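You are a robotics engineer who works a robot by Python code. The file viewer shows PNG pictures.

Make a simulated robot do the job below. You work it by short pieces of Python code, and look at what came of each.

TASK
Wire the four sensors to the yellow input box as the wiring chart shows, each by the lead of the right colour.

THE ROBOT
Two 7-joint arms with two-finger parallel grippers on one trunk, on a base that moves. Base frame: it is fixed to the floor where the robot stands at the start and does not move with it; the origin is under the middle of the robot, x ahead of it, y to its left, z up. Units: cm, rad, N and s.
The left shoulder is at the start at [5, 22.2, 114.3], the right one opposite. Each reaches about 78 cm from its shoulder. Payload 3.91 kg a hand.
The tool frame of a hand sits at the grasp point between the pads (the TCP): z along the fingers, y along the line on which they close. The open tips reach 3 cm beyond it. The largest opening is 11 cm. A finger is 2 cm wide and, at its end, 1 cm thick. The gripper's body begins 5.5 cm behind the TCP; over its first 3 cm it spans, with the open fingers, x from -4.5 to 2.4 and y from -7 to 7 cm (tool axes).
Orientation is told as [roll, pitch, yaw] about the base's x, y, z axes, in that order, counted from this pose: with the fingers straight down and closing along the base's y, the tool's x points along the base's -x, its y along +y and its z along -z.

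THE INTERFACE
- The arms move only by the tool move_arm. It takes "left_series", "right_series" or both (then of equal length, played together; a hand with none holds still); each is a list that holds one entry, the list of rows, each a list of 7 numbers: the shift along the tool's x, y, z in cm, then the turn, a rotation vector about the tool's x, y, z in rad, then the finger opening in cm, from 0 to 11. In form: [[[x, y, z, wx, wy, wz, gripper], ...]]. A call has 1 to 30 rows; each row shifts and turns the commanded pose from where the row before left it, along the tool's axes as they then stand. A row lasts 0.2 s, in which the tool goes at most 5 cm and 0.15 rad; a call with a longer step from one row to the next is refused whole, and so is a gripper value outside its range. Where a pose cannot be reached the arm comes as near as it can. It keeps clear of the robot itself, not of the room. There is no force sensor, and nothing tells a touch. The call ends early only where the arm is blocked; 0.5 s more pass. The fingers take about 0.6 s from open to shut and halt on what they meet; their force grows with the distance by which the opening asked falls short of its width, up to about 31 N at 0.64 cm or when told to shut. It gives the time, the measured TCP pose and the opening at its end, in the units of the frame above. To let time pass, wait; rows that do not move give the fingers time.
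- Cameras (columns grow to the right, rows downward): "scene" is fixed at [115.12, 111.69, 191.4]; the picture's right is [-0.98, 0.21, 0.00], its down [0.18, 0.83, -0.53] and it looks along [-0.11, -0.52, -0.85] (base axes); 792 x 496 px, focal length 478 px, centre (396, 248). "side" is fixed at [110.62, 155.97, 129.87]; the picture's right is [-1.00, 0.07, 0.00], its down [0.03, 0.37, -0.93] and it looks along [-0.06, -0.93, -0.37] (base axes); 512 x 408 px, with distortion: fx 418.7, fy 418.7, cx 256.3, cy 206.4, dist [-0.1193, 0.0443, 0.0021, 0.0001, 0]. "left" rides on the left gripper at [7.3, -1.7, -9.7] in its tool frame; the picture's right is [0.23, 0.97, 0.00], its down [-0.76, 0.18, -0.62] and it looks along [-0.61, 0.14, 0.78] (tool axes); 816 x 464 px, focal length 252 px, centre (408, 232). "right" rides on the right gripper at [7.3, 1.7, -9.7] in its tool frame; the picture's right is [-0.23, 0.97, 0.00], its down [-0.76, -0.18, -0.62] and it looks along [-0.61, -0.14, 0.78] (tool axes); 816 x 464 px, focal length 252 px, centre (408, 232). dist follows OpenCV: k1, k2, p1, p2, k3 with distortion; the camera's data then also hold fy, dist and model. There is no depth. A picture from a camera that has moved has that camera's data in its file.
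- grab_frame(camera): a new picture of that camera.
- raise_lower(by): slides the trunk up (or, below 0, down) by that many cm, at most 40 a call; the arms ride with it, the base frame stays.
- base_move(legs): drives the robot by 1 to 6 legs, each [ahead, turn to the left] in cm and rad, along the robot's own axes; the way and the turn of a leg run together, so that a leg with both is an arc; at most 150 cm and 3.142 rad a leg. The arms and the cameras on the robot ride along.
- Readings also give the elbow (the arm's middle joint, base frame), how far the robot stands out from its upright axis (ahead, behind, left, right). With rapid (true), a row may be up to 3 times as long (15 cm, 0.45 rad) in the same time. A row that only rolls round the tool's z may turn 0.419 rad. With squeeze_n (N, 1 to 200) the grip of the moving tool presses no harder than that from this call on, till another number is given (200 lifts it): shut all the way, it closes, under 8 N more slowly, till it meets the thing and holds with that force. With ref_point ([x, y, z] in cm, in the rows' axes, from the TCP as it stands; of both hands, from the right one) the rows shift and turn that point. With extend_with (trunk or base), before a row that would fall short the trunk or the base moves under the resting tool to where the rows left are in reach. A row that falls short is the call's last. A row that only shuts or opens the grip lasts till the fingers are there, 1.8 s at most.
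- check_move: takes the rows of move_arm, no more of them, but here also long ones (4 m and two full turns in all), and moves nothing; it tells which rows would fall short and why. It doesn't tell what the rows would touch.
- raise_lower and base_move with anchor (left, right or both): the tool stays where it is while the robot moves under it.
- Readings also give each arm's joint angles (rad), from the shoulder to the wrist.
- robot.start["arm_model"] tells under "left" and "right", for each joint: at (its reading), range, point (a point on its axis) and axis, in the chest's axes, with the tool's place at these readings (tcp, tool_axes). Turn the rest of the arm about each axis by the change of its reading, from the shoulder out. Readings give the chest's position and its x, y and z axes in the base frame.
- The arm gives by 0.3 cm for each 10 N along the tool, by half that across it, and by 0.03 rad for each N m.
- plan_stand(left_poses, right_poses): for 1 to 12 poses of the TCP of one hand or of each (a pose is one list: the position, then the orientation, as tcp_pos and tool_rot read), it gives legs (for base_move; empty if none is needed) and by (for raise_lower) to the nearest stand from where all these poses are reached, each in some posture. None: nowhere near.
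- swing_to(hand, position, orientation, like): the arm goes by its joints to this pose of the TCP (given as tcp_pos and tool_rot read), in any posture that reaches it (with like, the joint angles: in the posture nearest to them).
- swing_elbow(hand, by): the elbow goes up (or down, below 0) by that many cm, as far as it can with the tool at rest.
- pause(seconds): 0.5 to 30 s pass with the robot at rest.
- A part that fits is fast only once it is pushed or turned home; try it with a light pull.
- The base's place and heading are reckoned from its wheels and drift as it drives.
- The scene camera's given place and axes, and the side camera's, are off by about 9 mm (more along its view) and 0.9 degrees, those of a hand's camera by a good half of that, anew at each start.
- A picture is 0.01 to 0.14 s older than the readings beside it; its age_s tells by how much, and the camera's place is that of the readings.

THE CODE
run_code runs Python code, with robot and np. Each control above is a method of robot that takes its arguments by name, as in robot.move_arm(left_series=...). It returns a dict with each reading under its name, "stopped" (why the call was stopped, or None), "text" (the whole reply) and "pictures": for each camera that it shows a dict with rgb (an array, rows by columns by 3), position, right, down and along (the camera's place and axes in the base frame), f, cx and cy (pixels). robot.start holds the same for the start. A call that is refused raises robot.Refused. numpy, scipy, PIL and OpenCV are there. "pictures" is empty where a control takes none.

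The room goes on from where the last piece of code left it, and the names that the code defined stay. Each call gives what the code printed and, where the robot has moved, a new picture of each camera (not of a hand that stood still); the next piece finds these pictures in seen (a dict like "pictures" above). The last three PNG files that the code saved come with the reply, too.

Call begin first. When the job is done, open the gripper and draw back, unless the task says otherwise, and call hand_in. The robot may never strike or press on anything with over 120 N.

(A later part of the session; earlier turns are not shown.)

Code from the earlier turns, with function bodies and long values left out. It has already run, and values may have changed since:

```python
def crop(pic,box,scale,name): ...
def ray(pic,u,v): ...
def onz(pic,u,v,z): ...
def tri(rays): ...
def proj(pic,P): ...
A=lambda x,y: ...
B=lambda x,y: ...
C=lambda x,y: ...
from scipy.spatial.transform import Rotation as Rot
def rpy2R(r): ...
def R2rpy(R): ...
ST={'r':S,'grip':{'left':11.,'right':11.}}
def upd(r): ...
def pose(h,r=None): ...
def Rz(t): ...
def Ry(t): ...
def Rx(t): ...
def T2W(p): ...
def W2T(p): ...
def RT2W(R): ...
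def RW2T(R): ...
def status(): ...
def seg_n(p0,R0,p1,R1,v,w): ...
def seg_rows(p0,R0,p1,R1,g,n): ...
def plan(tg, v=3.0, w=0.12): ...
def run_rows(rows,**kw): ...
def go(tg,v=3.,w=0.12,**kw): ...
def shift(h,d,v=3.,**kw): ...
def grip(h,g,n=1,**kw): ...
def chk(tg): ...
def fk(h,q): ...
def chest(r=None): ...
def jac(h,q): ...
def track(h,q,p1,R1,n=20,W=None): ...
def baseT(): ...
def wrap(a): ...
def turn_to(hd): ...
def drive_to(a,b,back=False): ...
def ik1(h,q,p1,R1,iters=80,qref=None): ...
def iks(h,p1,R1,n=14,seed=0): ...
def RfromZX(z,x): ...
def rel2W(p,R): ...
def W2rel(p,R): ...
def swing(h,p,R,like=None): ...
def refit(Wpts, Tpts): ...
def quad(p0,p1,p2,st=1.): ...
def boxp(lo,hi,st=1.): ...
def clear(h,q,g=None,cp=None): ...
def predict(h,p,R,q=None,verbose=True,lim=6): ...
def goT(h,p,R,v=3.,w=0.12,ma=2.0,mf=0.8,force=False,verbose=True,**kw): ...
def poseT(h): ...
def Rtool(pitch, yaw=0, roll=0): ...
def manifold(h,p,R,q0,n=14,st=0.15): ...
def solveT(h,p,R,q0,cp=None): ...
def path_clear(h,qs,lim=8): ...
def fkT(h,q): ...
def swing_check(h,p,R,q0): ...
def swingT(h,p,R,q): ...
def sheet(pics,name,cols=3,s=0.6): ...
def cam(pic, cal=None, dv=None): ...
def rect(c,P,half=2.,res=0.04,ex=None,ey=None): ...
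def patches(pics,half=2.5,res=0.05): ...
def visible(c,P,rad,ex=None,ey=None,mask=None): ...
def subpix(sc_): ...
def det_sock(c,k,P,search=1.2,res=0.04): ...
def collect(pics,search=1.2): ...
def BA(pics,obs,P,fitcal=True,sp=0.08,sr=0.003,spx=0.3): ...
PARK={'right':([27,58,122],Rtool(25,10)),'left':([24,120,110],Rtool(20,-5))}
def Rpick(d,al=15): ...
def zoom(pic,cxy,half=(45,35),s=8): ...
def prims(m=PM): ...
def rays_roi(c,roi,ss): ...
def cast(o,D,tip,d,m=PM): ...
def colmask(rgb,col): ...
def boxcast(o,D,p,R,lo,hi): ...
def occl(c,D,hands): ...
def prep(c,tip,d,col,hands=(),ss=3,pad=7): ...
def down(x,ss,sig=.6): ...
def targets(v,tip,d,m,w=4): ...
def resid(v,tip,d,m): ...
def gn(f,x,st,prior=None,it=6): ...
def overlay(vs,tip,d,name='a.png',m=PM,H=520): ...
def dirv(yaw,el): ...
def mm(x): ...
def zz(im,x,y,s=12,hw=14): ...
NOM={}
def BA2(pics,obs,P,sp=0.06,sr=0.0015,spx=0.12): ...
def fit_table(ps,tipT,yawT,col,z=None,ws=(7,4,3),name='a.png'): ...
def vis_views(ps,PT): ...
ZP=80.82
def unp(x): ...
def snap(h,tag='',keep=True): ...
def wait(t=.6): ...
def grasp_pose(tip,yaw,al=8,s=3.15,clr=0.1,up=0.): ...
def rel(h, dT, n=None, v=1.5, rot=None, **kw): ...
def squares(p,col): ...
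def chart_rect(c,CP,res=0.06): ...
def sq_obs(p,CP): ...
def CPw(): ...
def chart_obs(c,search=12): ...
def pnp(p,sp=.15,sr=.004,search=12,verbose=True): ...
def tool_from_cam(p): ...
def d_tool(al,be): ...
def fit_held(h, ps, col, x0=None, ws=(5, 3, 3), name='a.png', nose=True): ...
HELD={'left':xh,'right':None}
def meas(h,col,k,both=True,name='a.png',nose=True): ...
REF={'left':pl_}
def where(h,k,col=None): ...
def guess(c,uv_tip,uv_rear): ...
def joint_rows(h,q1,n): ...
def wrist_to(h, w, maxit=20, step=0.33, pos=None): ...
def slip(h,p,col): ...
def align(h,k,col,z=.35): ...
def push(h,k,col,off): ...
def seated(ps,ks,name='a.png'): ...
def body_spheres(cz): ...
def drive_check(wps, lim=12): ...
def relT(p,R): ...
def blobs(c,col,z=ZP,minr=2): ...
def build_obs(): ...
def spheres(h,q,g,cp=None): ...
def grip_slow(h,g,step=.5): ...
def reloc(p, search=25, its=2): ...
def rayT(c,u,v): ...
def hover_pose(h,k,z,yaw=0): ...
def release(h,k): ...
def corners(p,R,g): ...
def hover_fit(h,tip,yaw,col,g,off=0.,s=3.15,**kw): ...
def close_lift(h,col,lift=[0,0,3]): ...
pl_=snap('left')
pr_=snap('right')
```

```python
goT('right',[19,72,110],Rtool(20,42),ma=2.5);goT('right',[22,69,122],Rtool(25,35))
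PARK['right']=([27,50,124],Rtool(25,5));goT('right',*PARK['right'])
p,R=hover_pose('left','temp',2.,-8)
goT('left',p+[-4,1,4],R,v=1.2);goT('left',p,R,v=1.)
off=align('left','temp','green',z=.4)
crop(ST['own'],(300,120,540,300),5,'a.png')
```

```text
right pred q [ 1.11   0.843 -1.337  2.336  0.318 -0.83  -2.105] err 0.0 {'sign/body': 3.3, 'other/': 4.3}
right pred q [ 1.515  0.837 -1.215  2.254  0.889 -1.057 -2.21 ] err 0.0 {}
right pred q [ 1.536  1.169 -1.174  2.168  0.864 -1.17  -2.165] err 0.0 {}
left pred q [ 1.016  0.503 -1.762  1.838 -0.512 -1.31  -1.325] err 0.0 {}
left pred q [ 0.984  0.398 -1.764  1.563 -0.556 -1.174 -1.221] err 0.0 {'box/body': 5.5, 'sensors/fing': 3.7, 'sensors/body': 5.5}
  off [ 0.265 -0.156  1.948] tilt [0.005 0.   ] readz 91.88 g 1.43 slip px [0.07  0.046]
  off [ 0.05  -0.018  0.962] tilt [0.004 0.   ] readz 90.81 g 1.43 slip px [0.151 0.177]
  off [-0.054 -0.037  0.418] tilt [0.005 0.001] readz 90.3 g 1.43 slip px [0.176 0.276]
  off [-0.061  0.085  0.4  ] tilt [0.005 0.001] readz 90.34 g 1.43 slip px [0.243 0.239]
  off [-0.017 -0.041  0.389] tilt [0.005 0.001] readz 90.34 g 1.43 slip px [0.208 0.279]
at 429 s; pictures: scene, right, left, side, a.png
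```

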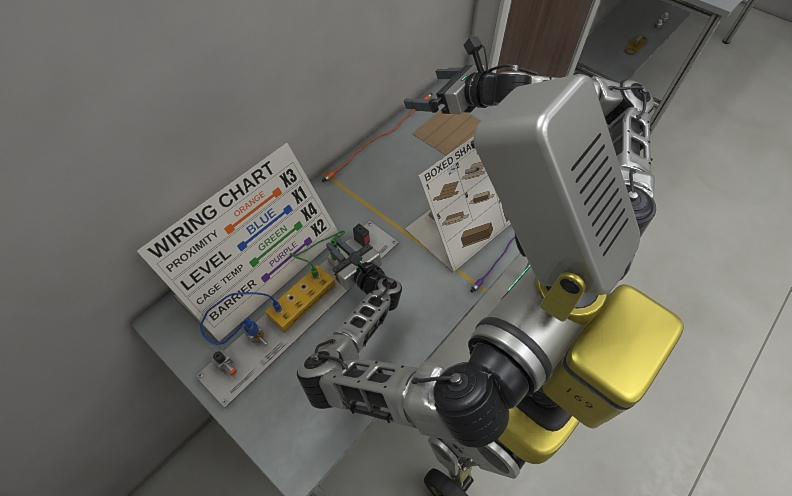

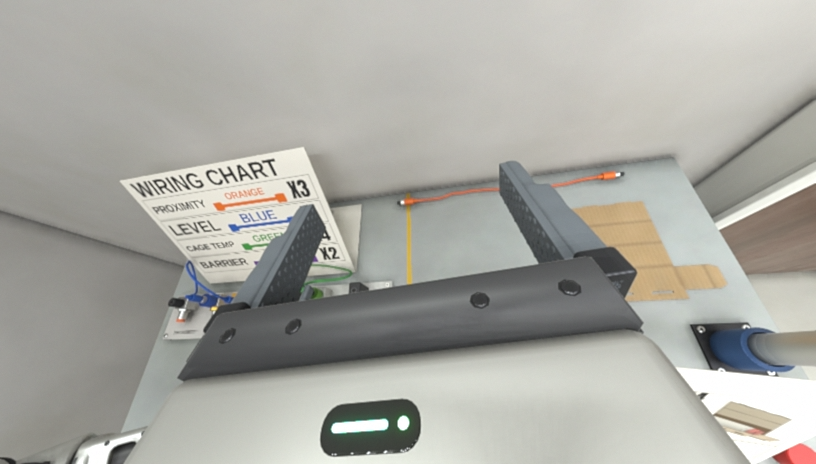

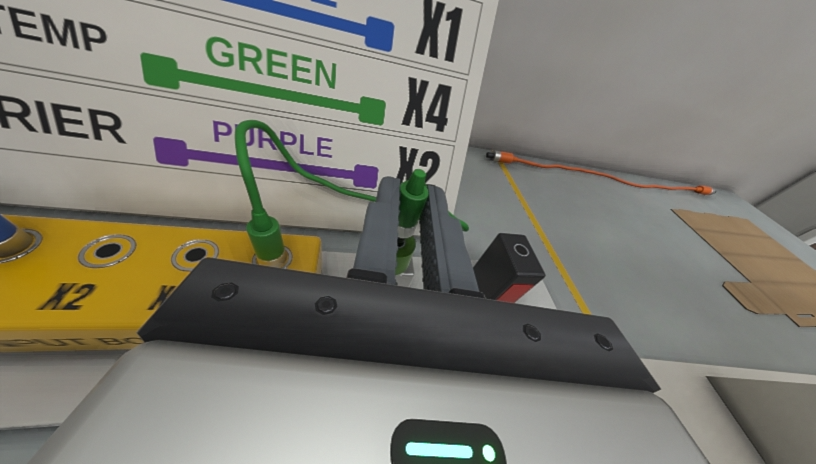

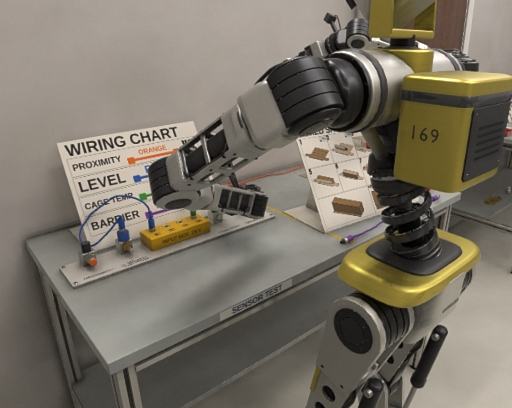

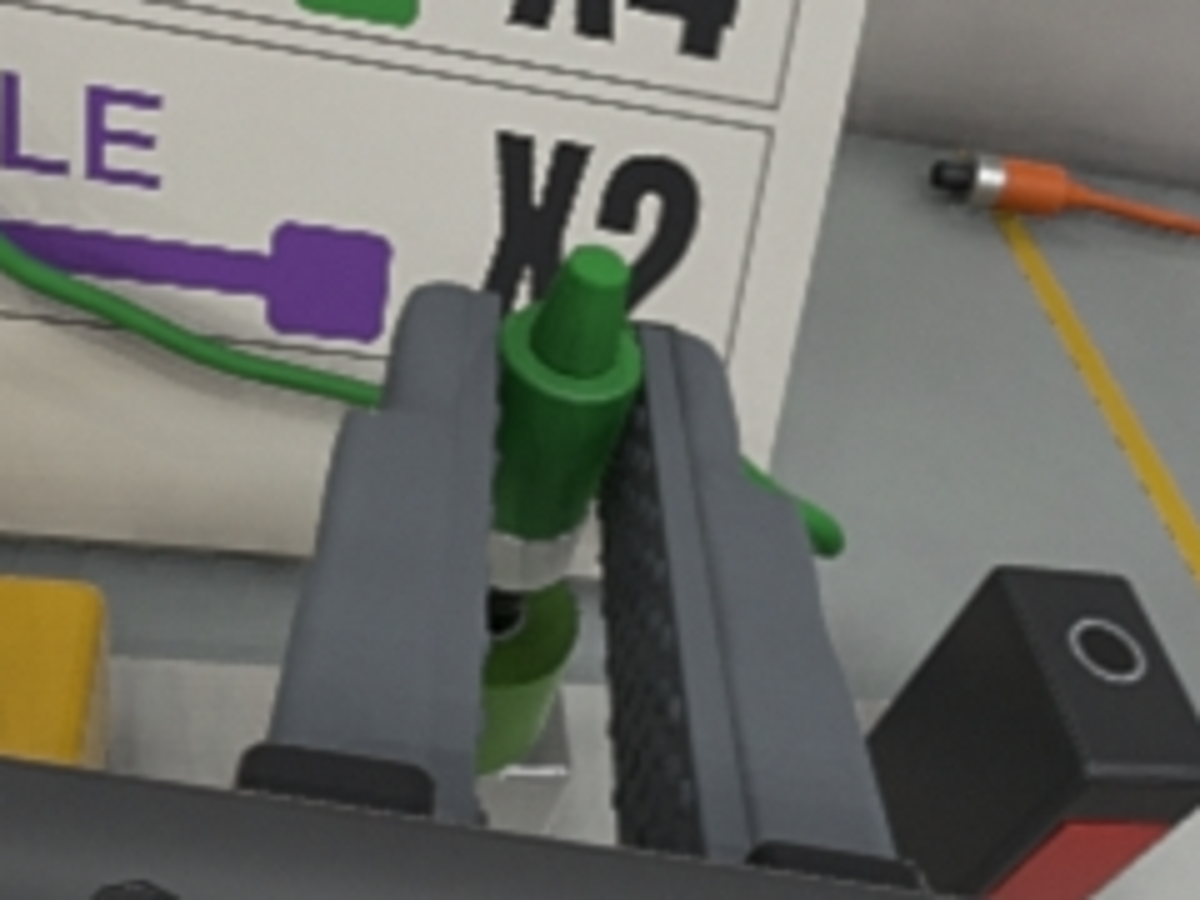

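```python
ok=push('left','temp','green',off);print(ok)
if ok:
    release('left','temp');ST['grip']['left']=11;goT('left',[25,83,94],Rtool(15,-5));wait(.5)
    pl_=snap('left');pnp(pl_);seated([pl_],['X1','X4','temp']);crop(pl_,(250,90,600,290),4,'b.png')
```

```text
cmd 0.04  off [0.011 0.103 0.096] tilt [0.005 0.001] readz 90.08 g 1.43 slip px [0.216 0.275]
cmd -0.31  off [-0.069  0.032 -0.142] tilt [0.006 0.   ] readz 89.74 g 1.43 slip px [0.248 0.31 ]
cmd -0.66  off [-0.075  0.034 -0.332] tilt [ 0.01  -0.001] readz 89.54 g 1.43 slip px [0.241 0.394]
cmd -0.91  off [-0.075  0.035 -0.437] tilt [ 0.014 -0.002] readz 89.37 g 1.43 slip px [0.249 0.438]
cmd -1.16  off [-0.072  0.033 -0.501] tilt [ 0.017 -0.002] readz 89.38 g 1.43 slip px [0.234 0.482]
cmd -1.41  off [-0.072  0.034 -0.56 ] tilt [ 0.02  -0.003] readz 89.37 g 1.43 slip px [0.203 0.441]
cmd -1.66  off [-0.055  0.032 -0.937] tilt [ 0.017 -0.003] readz 88.96 g 1.43 slip px [0.076 0.478]
cmd -1.91  off [-0.052  0.029 -0.942] tilt [ 0.021 -0.001] readz 88.95 g 1.43 slip px [0.053 0.478]
cmd -0.69  off [-0.058  0.029 -0.941] tilt [-0.001 -0.   ] readz 89.01 g 1.43 slip px [0.09  0.454]
cmd -0.99  off [-0.06   0.031 -0.938] tilt [-0.004 -0.001] readz 89.01 g 1.43 slip px [0.112 0.418]
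depth -0.9418745460700535 after pull -0.9381386082432215
True
left pred q [ 0.974  0.567 -1.757  1.898 -0.454 -1.341 -1.341] err 0.0 {}
left pnp 28 0 med px 0.03 sock px [] dvT [-0.007 -0.113 -0.011] [-0.002 -0.     0.   ]
X1 1 views: tip offset [ 0.    -0.    -0.988] tilt [0. 0.] e 0.13
X4 1 views: tip offset [ 0.     0.001 -1.057] tilt [-0.    -0.001] e 0.15
temp 1 views: tip offset [-0.002 -0.005 -0.952] tilt [0.003 0.001] e 0.24
at 440 s; pictures: scene, left, side, a.png, b.png
```

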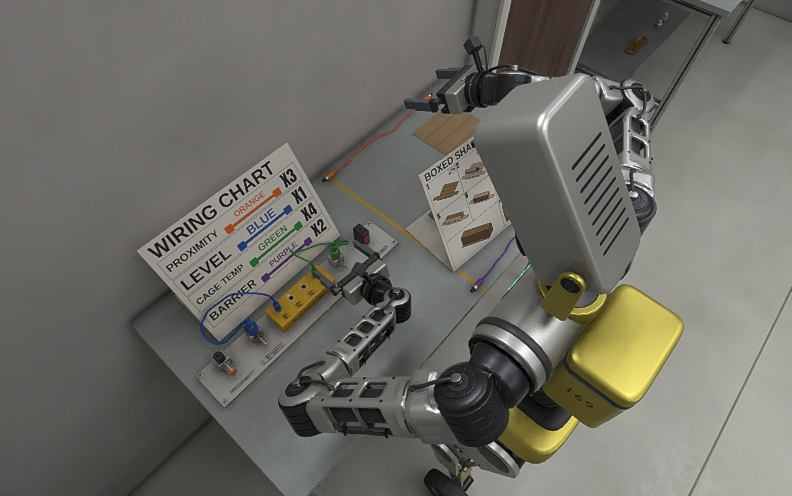

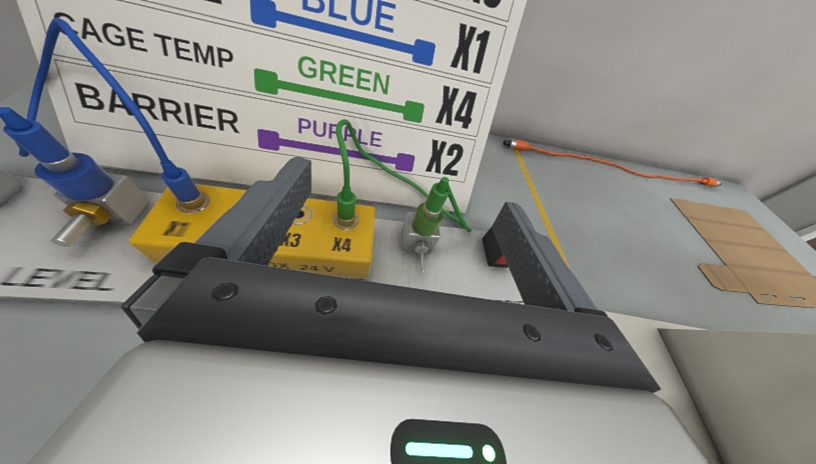

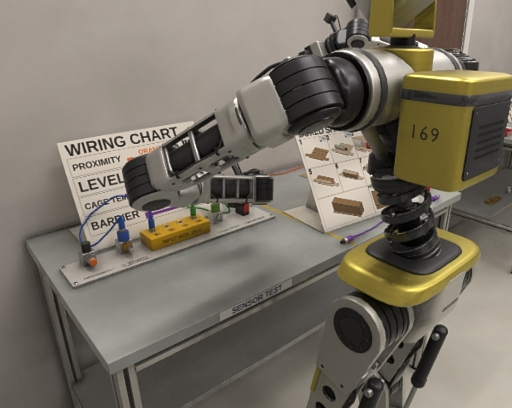

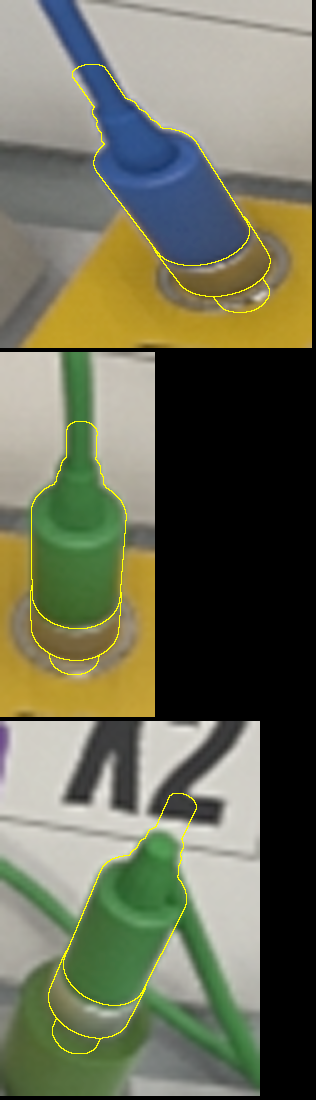

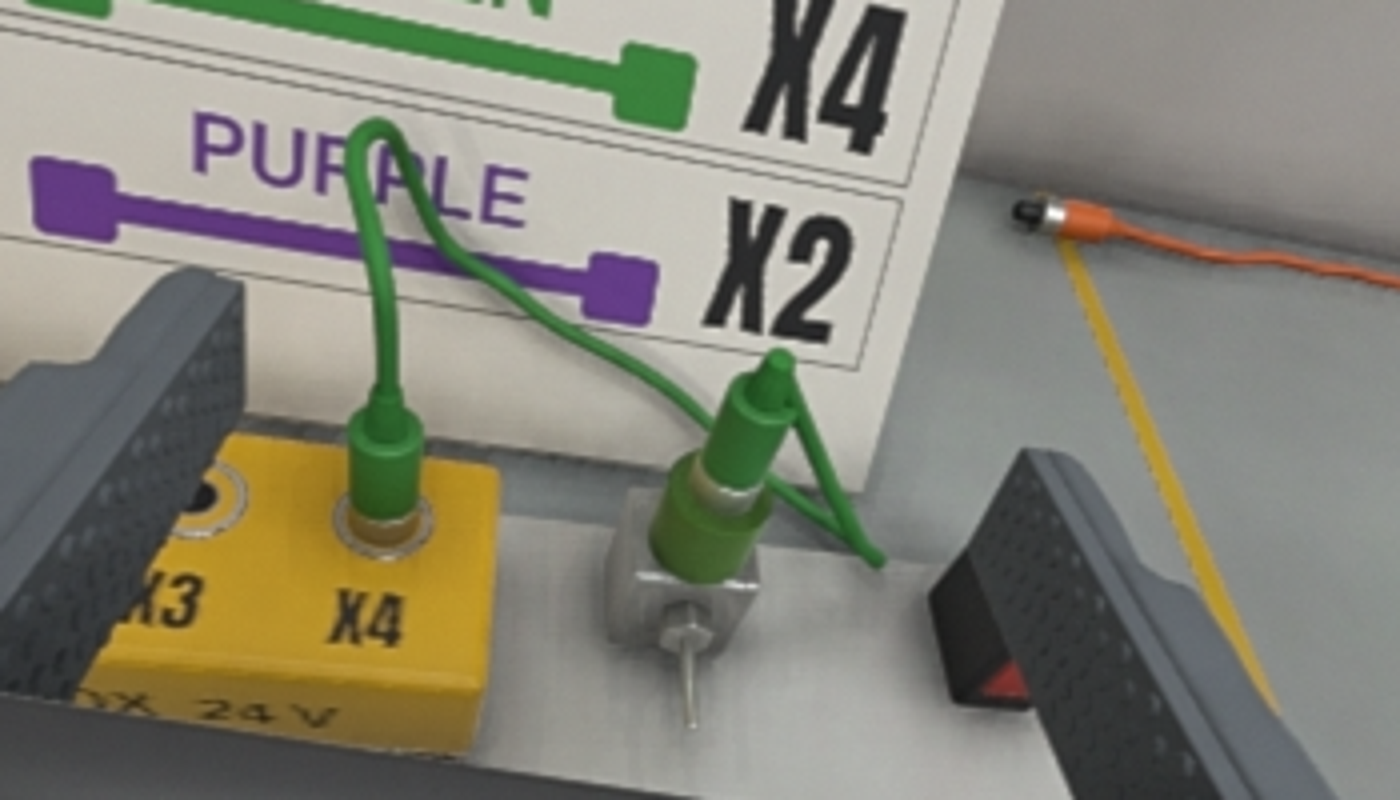

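```python
goT('left',[20,92,102],Rtool(20,-8));goT('left',*relT([46,27,124],Rtool(25,-10)))
goT('right',[20,66,122],Rtool(40,20));ST['grip']['right']=2.
goT('right',*relT([28,-18,113],Rpick([0,1],5)));status()
drive_check([(-30,75.7,0),(-30,75.7,-1.77),(-50,-30,-1.77),(-50,-30,0)],lim=9)
r=upd(robot.base_move(legs=[[-6,0]]))
if not r['stopped']: r=drive_to(-50,-30)
if not r['stopped']: r=turn_to(0.)
status()
p=snap('left');c=cam(p);print([b for b in blobs(c,'orange',minr=1.5) if b[1]>8])
```

```text
left pred q [ 1.114  1.031 -1.73   2.371 -0.264 -1.243 -1.474] err 0.0 {}
  off left [-0.087  0.331 -0.12 ] 0.004
left pred q [ 1.765  1.415 -1.399  2.318  1.014 -1.005 -2.228] err 0.0 {}
  off left [-0.053 -0.306 -0.02 ] 0.008
right pred q [ 1.634  0.761 -1.187  2.248  1.094 -1.483 -2.049] err 0.0 {}
right pred q [ 1.416  0.979 -0.996  2.404  1.863 -1.844 -0.11 ] err 0.0 {}
  off right [ 0.248  0.323 -0.13 ] 0.007
left W [136.25  54.49 123.96] T [ 22.969 101.667 123.96 ] rpy [-0.013  1.134  2.003] g 11.02 elbowT [-11.386 126.709 124.72 ] q [ 1.765  1.405 -1.405  2.314  1.005 -1.004 -2.227]
right W [ 89.47  43.47 112.87] T [  3.829  57.582 112.87 ] rpy [ 0.001 -0.084  0.617] g 2.02 elbowT [ -3.069  28.232 126.29 ] q [ 1.728  1.04  -1.351  2.412  1.904 -1.66  -0.15 ]
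base [87.51, 76.39, -0.948] T [-23.729  75.695] -0.018 chest z 123.16 out [50.7, 29.3, 57.6, 53.1] t 450.2
('body', 'table') (5.3, 12, [-30.0, 75.7, -1.8])
left W [ 36.75   7.7  123.96] T [  0.976  -6.064 123.96 ] rpy [-0.014  1.133  1.955] g 11.02 elbowT [-32.564  20.704 124.92 ] q [ 1.761  1.403 -1.403  2.313  1.002 -1.004 -2.227]
right W [-10.42  -0.99 112.84] T [-20.263 -49.069 112.84 ] rpy [-0.001 -0.088  0.576] g 2.02 elbowT [-28.423 -78.002 125.87 ] q [ 1.724  1.04  -1.349  2.41   1.906 -1.658 -0.155]
base [-11.04, 32.34, -0.99] T [-47.349 -29.636] -0.06 chest z 123.19 out [50.8, 29.3, 57.5, 53.1] t 466.3
[(array([86.2, 82.8]), 62, array([63.399, 55.838])), (array([291.2,  99.7]), 23, array([62.925, 10.26 ])), (array([ 98.3, 146. ]), 14, array([44.026, 48.193])), (array([ 85.5, 176.6]), 51, array([35.921, 48.016])), (array([683. , 186.4]), 588, array([  33.257, -122.414])), (array([ 96.7, 181.7]), 10, array([34.658, 45.857])), (array([312.8, 260.5]), 164, array([14.56 ,  4.069]))]
at 466 s; pictures: scene, right, left, side
```

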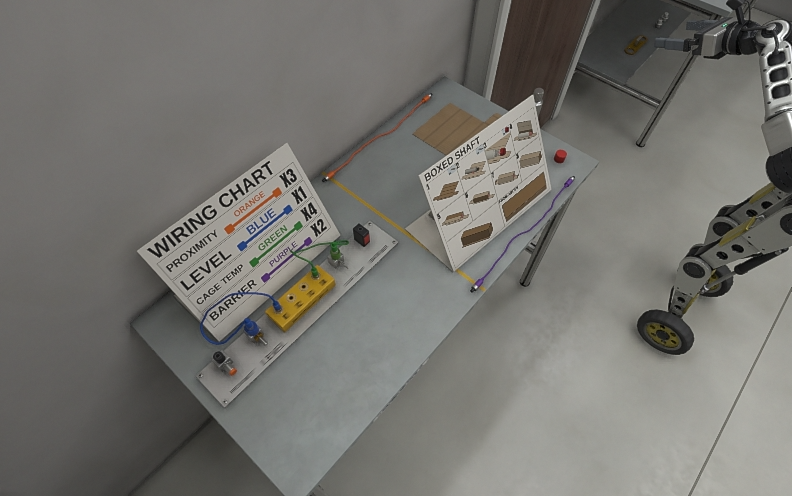

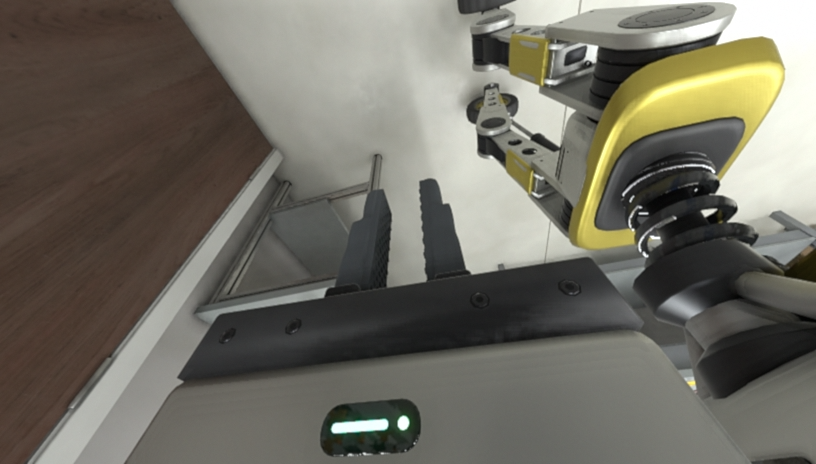

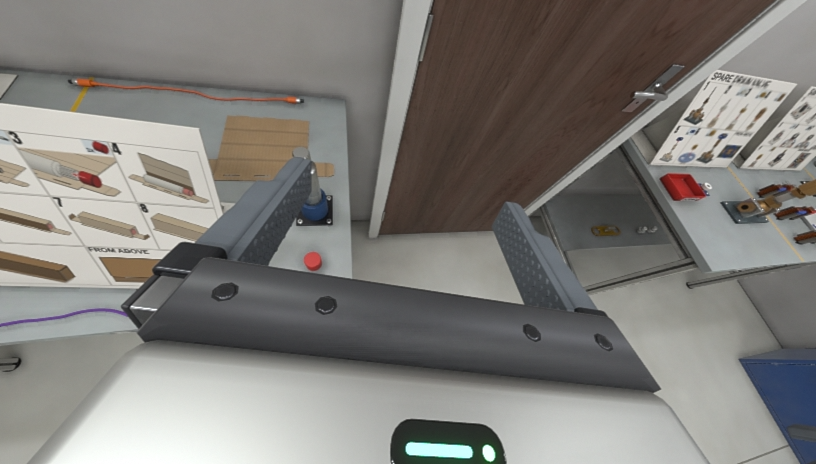

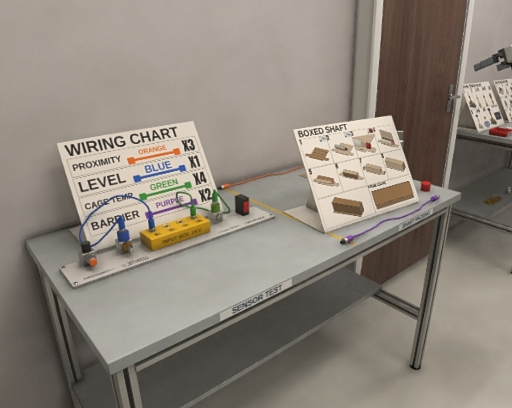

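```python
refit([T2W([62.93,10.26,0]),T2W([63.4,55.84,0]),T2W([14.56,4.07,0])],[[56.55,12.6],[56.6,58.2],[8.15,6.0]])
for n,uv,z in[('BR',(345,100),80),('edge',(352,276),80),('frame foot',(373,237),0),('door foot',(490,230),0)]: print(n,W2T(onz(c,*uv,z)))
ST['grip']['left']=4.
goT('left',*relT([40,27,120],Rtool(55,-25)))
goT('left',*relT([36,28,114],Rpick([0,-1],8)));status()
r=drive_to(-20,-32.5)
if not r['stopped']: r=turn_to(0.)
status()
p=snap('left');c=cam(p)
```

```text
BR [59.277 -2.244 80.   ]
edge [ 4.405 -1.962 80.   ]
frame foot [ 48.451 -16.095   0.   ]
door foot [ 49.953 -92.564   0.   ]
left pred q [ 1.845  1.412 -1.37   2.231  1.654 -1.352 -2.715] err 0.0 {}
  off left [ 0.31   0.096 -0.02 ] 0.001
left pred q [ 1.789  1.267 -1.474  2.071  1.874 -1.702 -0.725] err 0.0 {}
left W [ 32.01  17.58 113.97] T [-16.075  -2.221 113.97 ] rpy [ 0.002 -0.137 -2.557] g 3.99 elbowT [-35.252  20.738 125.83 ] q [ 1.817  1.264 -1.501  2.073  1.876 -1.696 -0.717]
right W [-10.41  -0.97 112.84] T [-26.193 -47.4   112.84 ] rpy [-0.001 -0.088  0.576] g 2.02 elbowT [-34.1   -76.421 125.87 ] q [ 1.726  1.04  -1.347  2.41   1.908 -1.658 -0.155]
base [-11.04, 32.34, -0.99] T [-53.431 -28.216] -0.052 chest z 123.11 out [41.3, 29.3, 56.3, 53.1] t 472.5
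left W [ 49.89 -10.06 113.92] T [ 16.788  -4.141 113.92 ] rpy [ 0.    -0.138 -2.506] g 3.99 elbowT [ -3.715  17.67  125.87 ] q [ 1.815  1.262 -1.501  2.072  1.878 -1.695 -0.717]
right W [  8.33 -30.63 112.89] T [  8.808 -49.821 112.89 ] rpy [ 0.    -0.09   0.627] g 2.02 elbowT [  2.216 -79.111 126.46 ] q [ 1.726  1.04  -1.346  2.41   1.909 -1.658 -0.154]
base [5.75, 1.97, -0.935] T [-19.01  -32.629] 0.003 chest z 122.95 out [41.4, 29.3, 56.3, 53.1] t 477.2
at 477 s; pictures: scene, right, left, side
```

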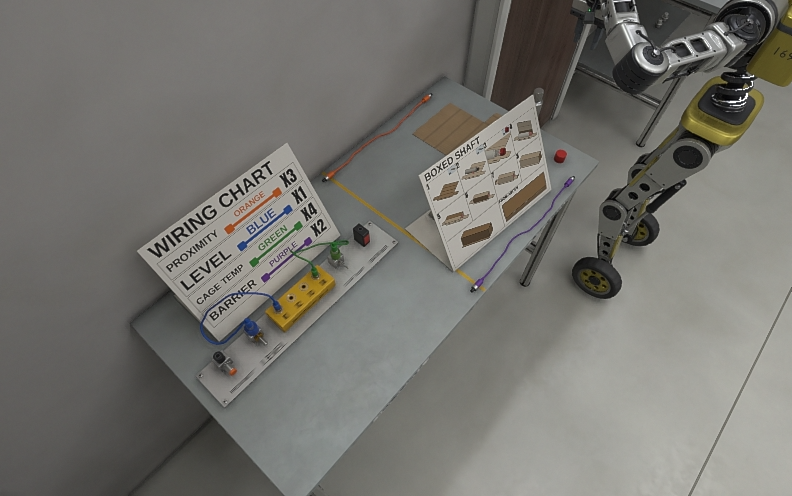

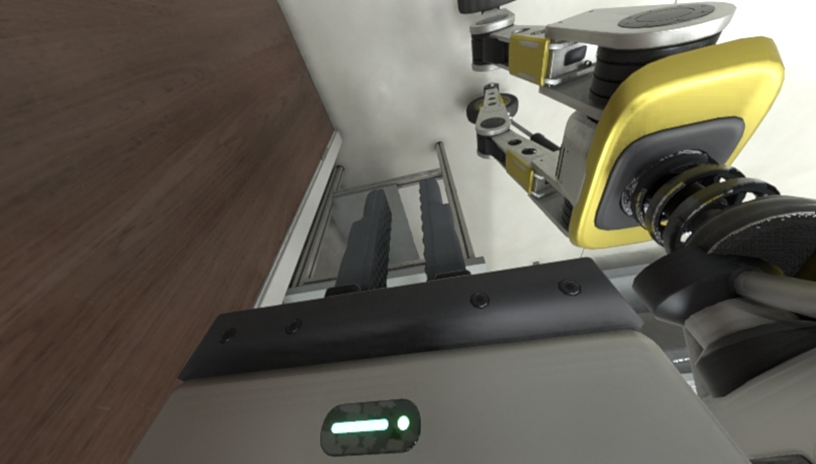

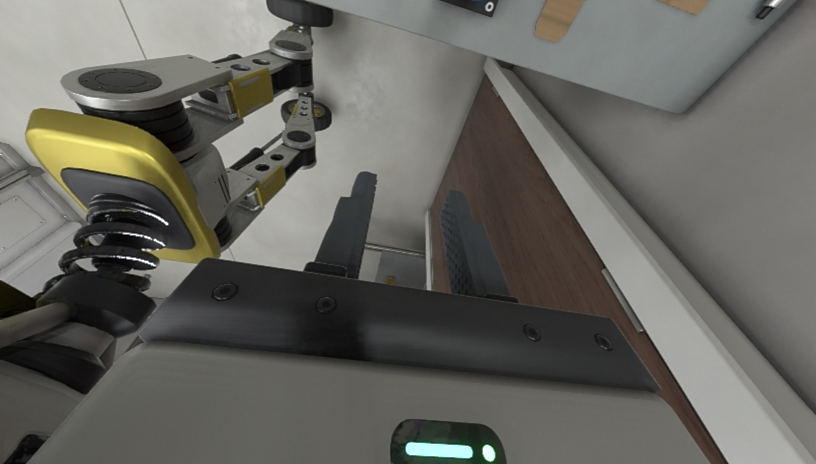

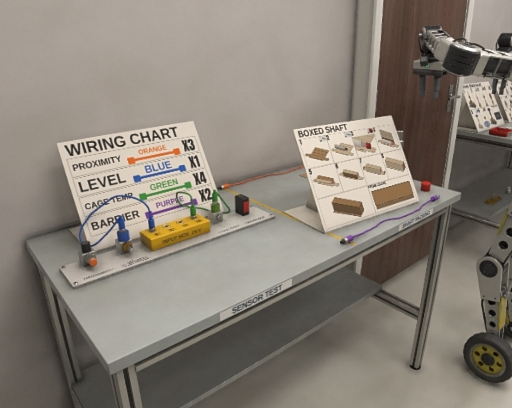

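```python
for n,uv,z in[('orange tip',(760,17),ZP),('BR',(683,114),80),('edge',(400,26),80),('frame foot',(484,71),0),('door foot far',(430,208),0)]: print(n,W2T(onz(c,*uv,z)))
drive_check([(7,-32.6,0)],lim=9)
r=upd(robot.base_move(legs=[[25.5,0]]));status()
assert not r['stopped']
goT('left',[46,10,108],Rpick([0,-1],5))
upd(robot.swing_elbow(hand='left',by=5))
goT('left',[50,13,92],Rpick([0,-1],5));wait(.5);status()
pg=snap('left');c=cam(pg);print([b for b in blobs(c,'orange',minr=4) if b[1]>30])
```

```text
orange tip [56.63   9.649 80.82 ]
BR [59.857 -1.821 80.   ]
edge [13.735 -1.526 80.   ]
frame foot [ 48.951 -18.811   0.   ]
door foot far [ 48.962 -97.157   0.   ]
('left', 'door') (5.7, 'body', [7.0, -32.6, 0.0])
('right', 'door') (7.2, 'body', [7.0, -32.6, 0.0])
('body', 'table') (8.4, 12, [7.0, -32.6, 0.0])
('body', 'legs') (3.1, 16, [3.3, -32.6, 0.0])
left W [ 64.7  -30.94 113.89] T [ 42.383  -4.541 113.89 ] rpy [-0.003 -0.14  -2.512] g 3.99 elbowT [ 22.137  17.653 125.47 ] q [ 1.815  1.262 -1.501  2.072  1.88  -1.695 -0.717]
right W [ 23.33 -51.39 112.81] T [ 34.419 -49.997 112.81 ] rpy [ 0.003 -0.089  0.621] g 2.02 elbowT [ 27.462 -79.192 126.   ] q [ 1.726  1.04  -1.347  2.409  1.909 -1.66  -0.155]
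base [21.03, -18.13, -0.937] T [  6.234 -32.188] 0.001 chest z 122.94 out [41.6, 29.3, 56.3, 53.1] t 478.9
left pred q [ 1.705  1.411 -1.589  1.738  1.693 -1.649 -1.232] err 0.0 {}
left pred q [ 1.916  1.104 -2.515  1.401  1.978 -0.978 -1.494] err 0.0 {'wall/body': 4.4}
left W [ 83.45 -26.55  91.88] T [49.928 13.177 91.88 ] rpy [-0.001 -0.084 -2.507] g 3.99 elbowT [ 24.067  17.106 123.24 ] q [ 1.665  1.197 -2.126  1.395  1.792 -1.107 -1.449]
right W [ 23.23 -51.22 112.8 ] T [ 34.223 -49.977 112.8  ] rpy [ 0.001 -0.089  0.622] g 2.02 elbowT [ 27.865 -79.202 126.2  ] q [ 1.714  1.038 -1.333  2.409  1.908 -1.665 -0.152]
base [21.04, -18.14, -0.937] T [  6.248 -32.186] 0.001 chest z 122.93 out [49.1, 29.3, 56.5, 53.1] t 484.6
[(array([488.2, 157.1]), 267, array([56.697, 12.722]))]
at 485 s; pictures: scene, right, left, side
```

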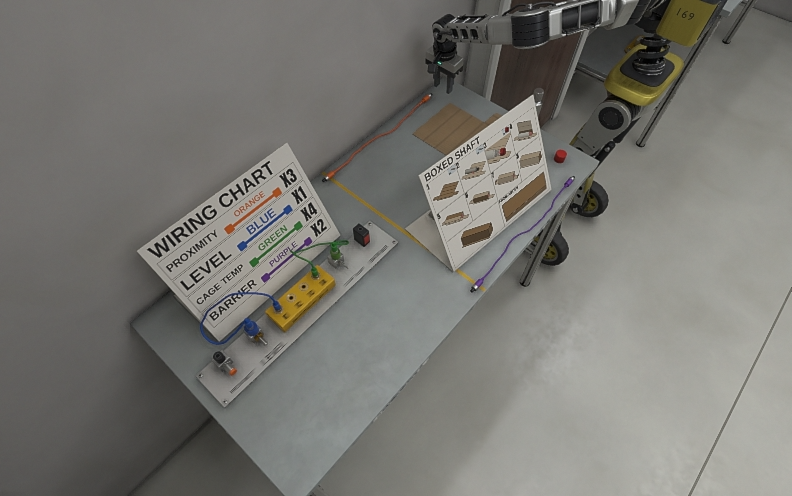

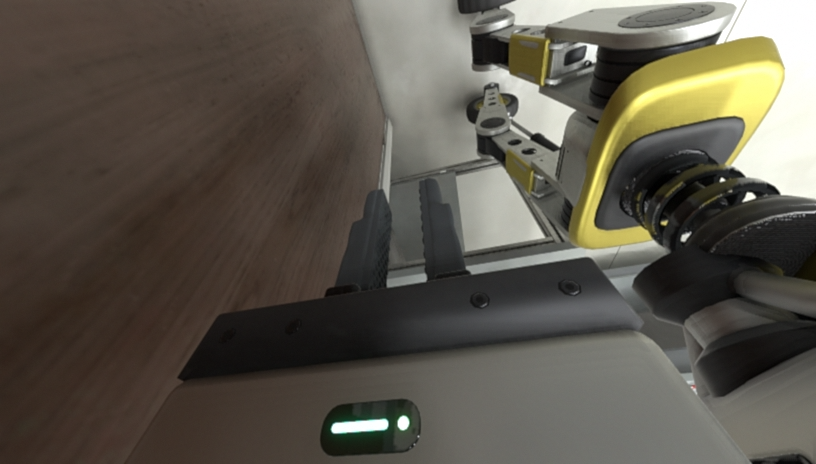

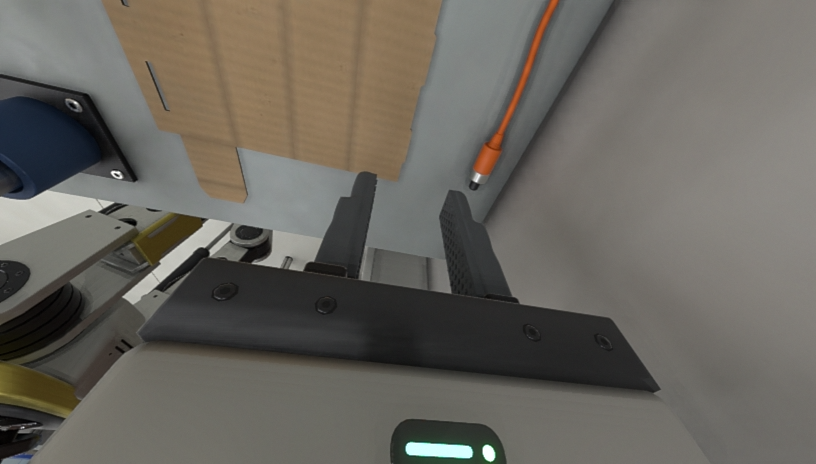

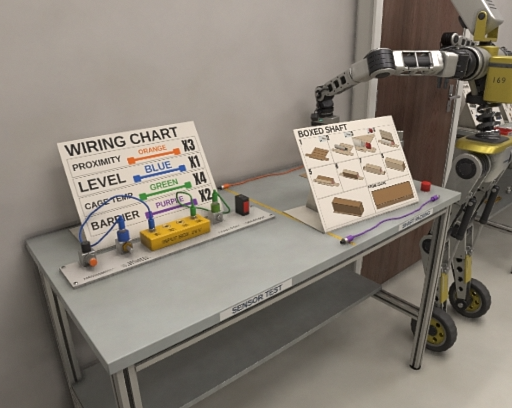

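```python
t,y=guess(c,(473,187),(494,147));tipO,yawO,_,e=fit_table([pg],t,y,'orange',z=ZP);print(tipO,yawO,e)
for n,uv,z in[('back',(484,222),80),('back',(550,110),80),('back',(613,0),80),('card corner',(399,180),80.2),('card',(412,130),80.2),('card',(441,0),80.2)]: print(n,W2T(onz(c,*uv,z)))
```

```text
[56.671  9.44  80.82 ] -1.5785283500965046 0.09604945391693061
back [59.979  5.191 80.   ]
back [59.961 17.159 80.   ]
back [59.845 23.614 80.   ]
card corner [49.794  8.284 80.2  ]
card [49.864 13.19  80.2  ]
card [49.698 21.238 80.2  ]
at 485 s; pictures: a.png
```

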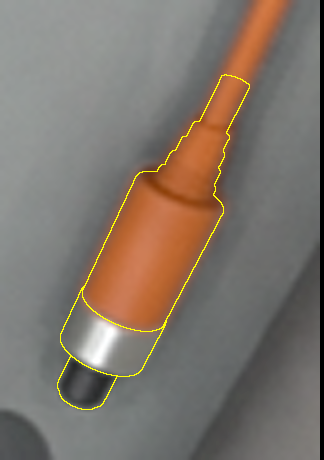

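```python
n=cam(NOM['left'])
for uv in[(523,206),(537,231),(553,239),(570,268),(589,306)]:
    o,d=ray(n,*uv);print(uv,o+d*(.9-o[0])/d[0])
ST['grip']['left']=7.9
R=Ry(np.radians(-1))@Rpick([np.cos(yawO),np.sin(yawO)],0)
goT('left',[52.5,12.6,86],R,v=1.2,ma=1.2);wait(.5)
pg=snap('left');c=cam(pg);tipO,yawO,_,e=fit_table([pg],tipO,yawO,'orange',z=ZP);pt,Rt=tool_from_cam(pg);print(tipO,yawO,e,W2T(pt),RW2T(Rt));status()
```

```text
(523, 206) [0.9   6.703 2.838]
(537, 231) [0.9   6.554 0.411]
(553, 239) [ 0.9    7.259 -0.042]
(570, 268) [ 0.9    7.084 -2.08 ]
(589, 306) [ 0.9    6.753 -4.111]
left pred q [ 1.518  1.028 -2.154  1.243  1.766 -0.953 -1.412] err 0.0 {'table/fing': 3.1, 'wall/fing': 1.7, 'wall/body': 1.9}
[56.764  9.398 80.82 ] -1.573136551592814 0.1031775418755712 [52.492 12.485 86.221] [[ 0.006  1.     0.014]
 [ 1.    -0.005 -0.007]
 [-0.007  0.014 -1.   ]]
left W [ 84.53 -29.06  86.24] T [52.591 12.564 86.24 ] rpy [ 0.014 -0.007 -2.514] g 7.88 elbowT [ 27.877  14.81  120.89 ] q [ 1.501  1.033 -2.122  1.239  1.763 -0.967 -1.419]
right W [ 23.23 -51.22 112.8 ] T [ 34.223 -49.977 112.8  ] rpy [ 0.001 -0.089  0.622] g 2.02 elbowT [ 27.865 -79.202 126.2  ] q [ 1.714  1.038 -1.333  2.409  1.908 -1.665 -0.152]
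base [21.04, -18.14, -0.937] T [  6.248 -32.186] 0.001 chest z 122.93 out [51.5, 29.3, 55.1, 53.1] t 486.9
at 487 s; pictures: scene, left, side, a.png
```

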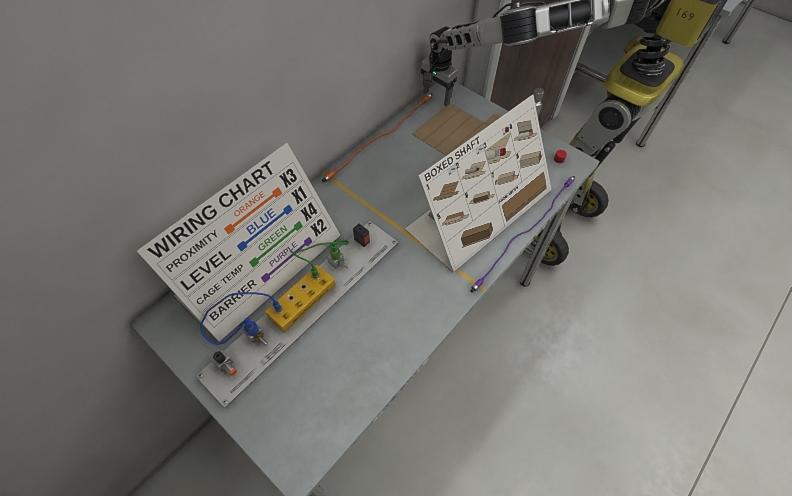

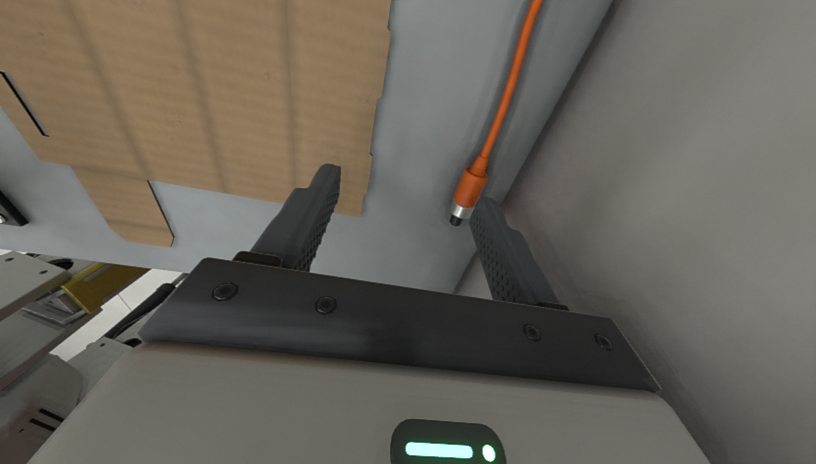

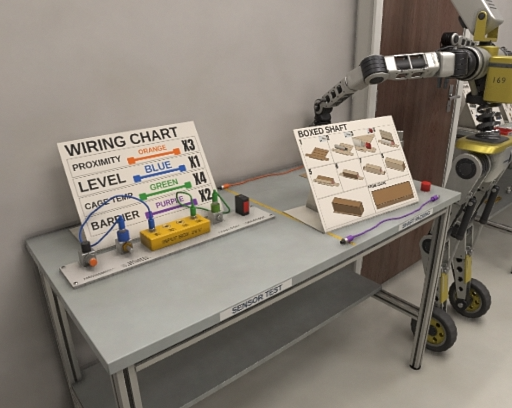

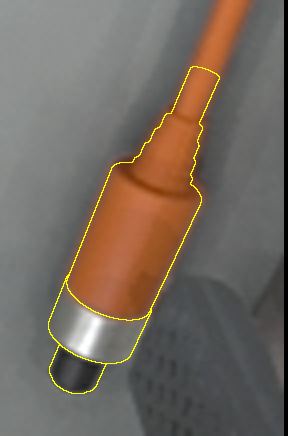

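```python
rel('left',[1.25,.1,0],v=.4);p=snap('left');pt=W2T(tool_from_cam(p)[0]);t=fit_table([p],tipO,yawO,'orange',z=ZP);gap=pt[0]+4.03-(t[0][0]+.78);print(pt,t,'gap',gap)
assert 0.05<gap<.45
r=rel('left',[0,0,83.27-pt[2]],v=.5);print(poseT('left')[0]);assert not r['stopped']
p6=snap('left')
grip_slow('left',2.4,.35);wait(.5);p7=snap('left')
sheet([p6,p7],'b.png',1,1.3)
```

```text
[53.588 12.589 86.311] (array([56.732,  9.42 , 80.82 ]), np.float64(-1.5732507462954501), np.float64(-1.3474125543333096e-06), np.float64(0.1057918502153364)) gap 0.10584856220014416
[53.515 12.742 83.27 ]
at 495 s; pictures: scene, left, side, a.png, b.png
```

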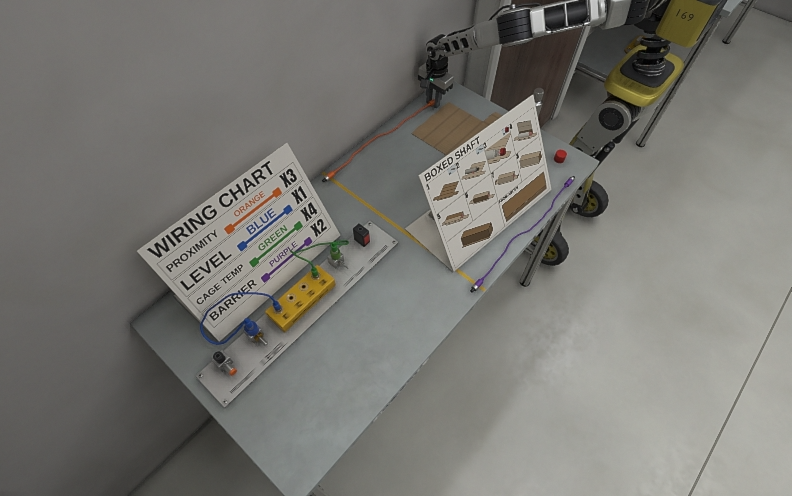

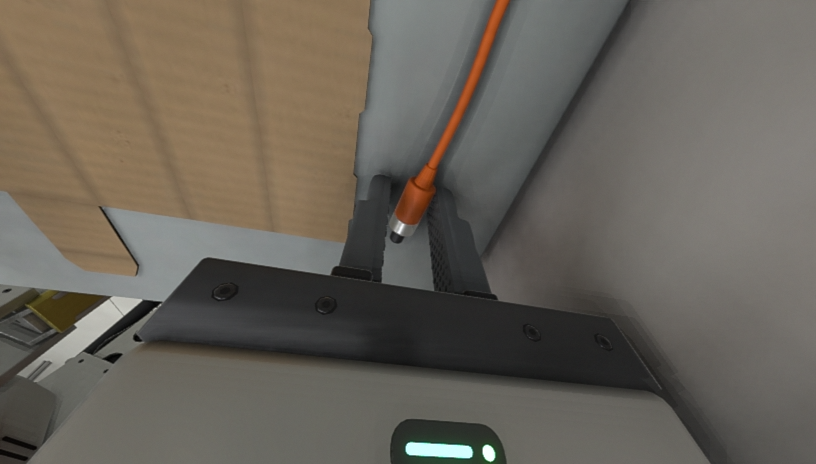

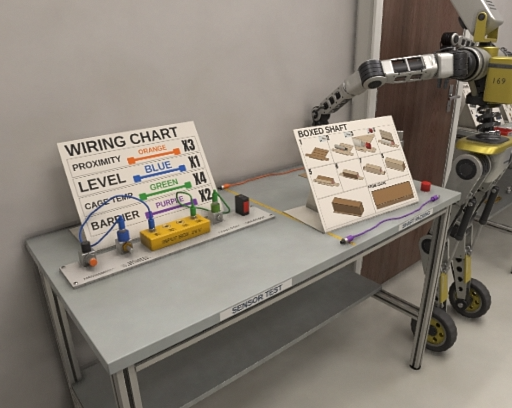

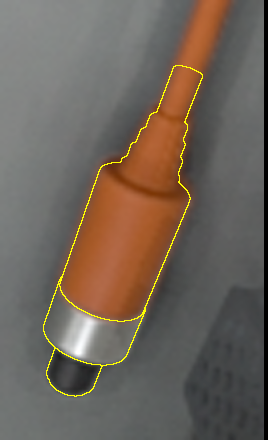

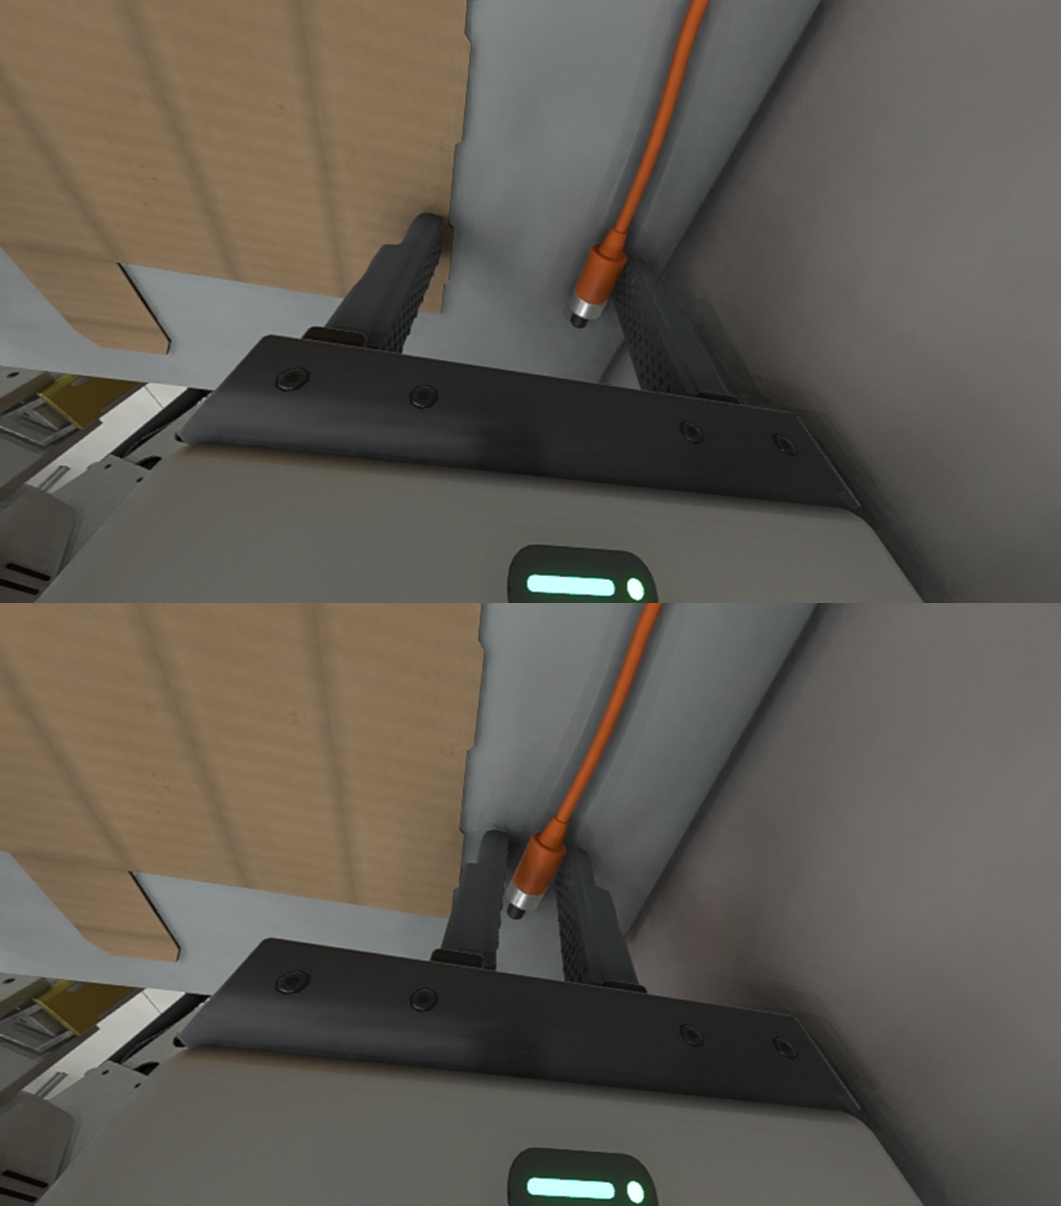

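```python
rel('left',[-1.1,0,0],v=.4);wait(.5)
p=snap('left');t=fit_table([p],[52.4,9.5,ZP],-1.7,'orange',z=ZP);pt,Rt=tool_from_cam(p);pt=W2T(pt);Rt=RW2T(Rt);print(t,pt)
G=t[0]-3.15*np.array([np.cos(t[1]),np.sin(t[1]),0]);yaw=-1.63
pG,RG=grasp_pose(G+3.15*np.array([np.cos(yaw),np.sin(yaw),0]),yaw,clr=.15);pG[0]=pt[0]+.5*(pG[0]-pt[0]);print(pG-pt)
rel('left',pG-pt,rot=Rot.from_matrix(RG@Rt.T).as_rotvec(),n=4)
close_lift('left','orange',[0,.5,3])
```

```text
(array([52.204,  9.816, 80.82 ]), np.float64(-1.778287903069418), np.float64(-6.19272732100086e-06), np.float64(0.10914768757250565)) [52.551 12.638 83.232]
[ 0.16   0.578 -0.158]
[52.603 13.274 83.11 ] 1.47
[52.576 13.678 85.97 ] 1.47
held [ 0.228 -0.055  1.953  0.124  0.001] e 0.133 tipT [52.38  10.41  84.082] dT [-0.059 -0.998  0.014] tcpT [52.636 13.593 86.004]
at 499 s; pictures: scene, left, side, b.png, a.png
```

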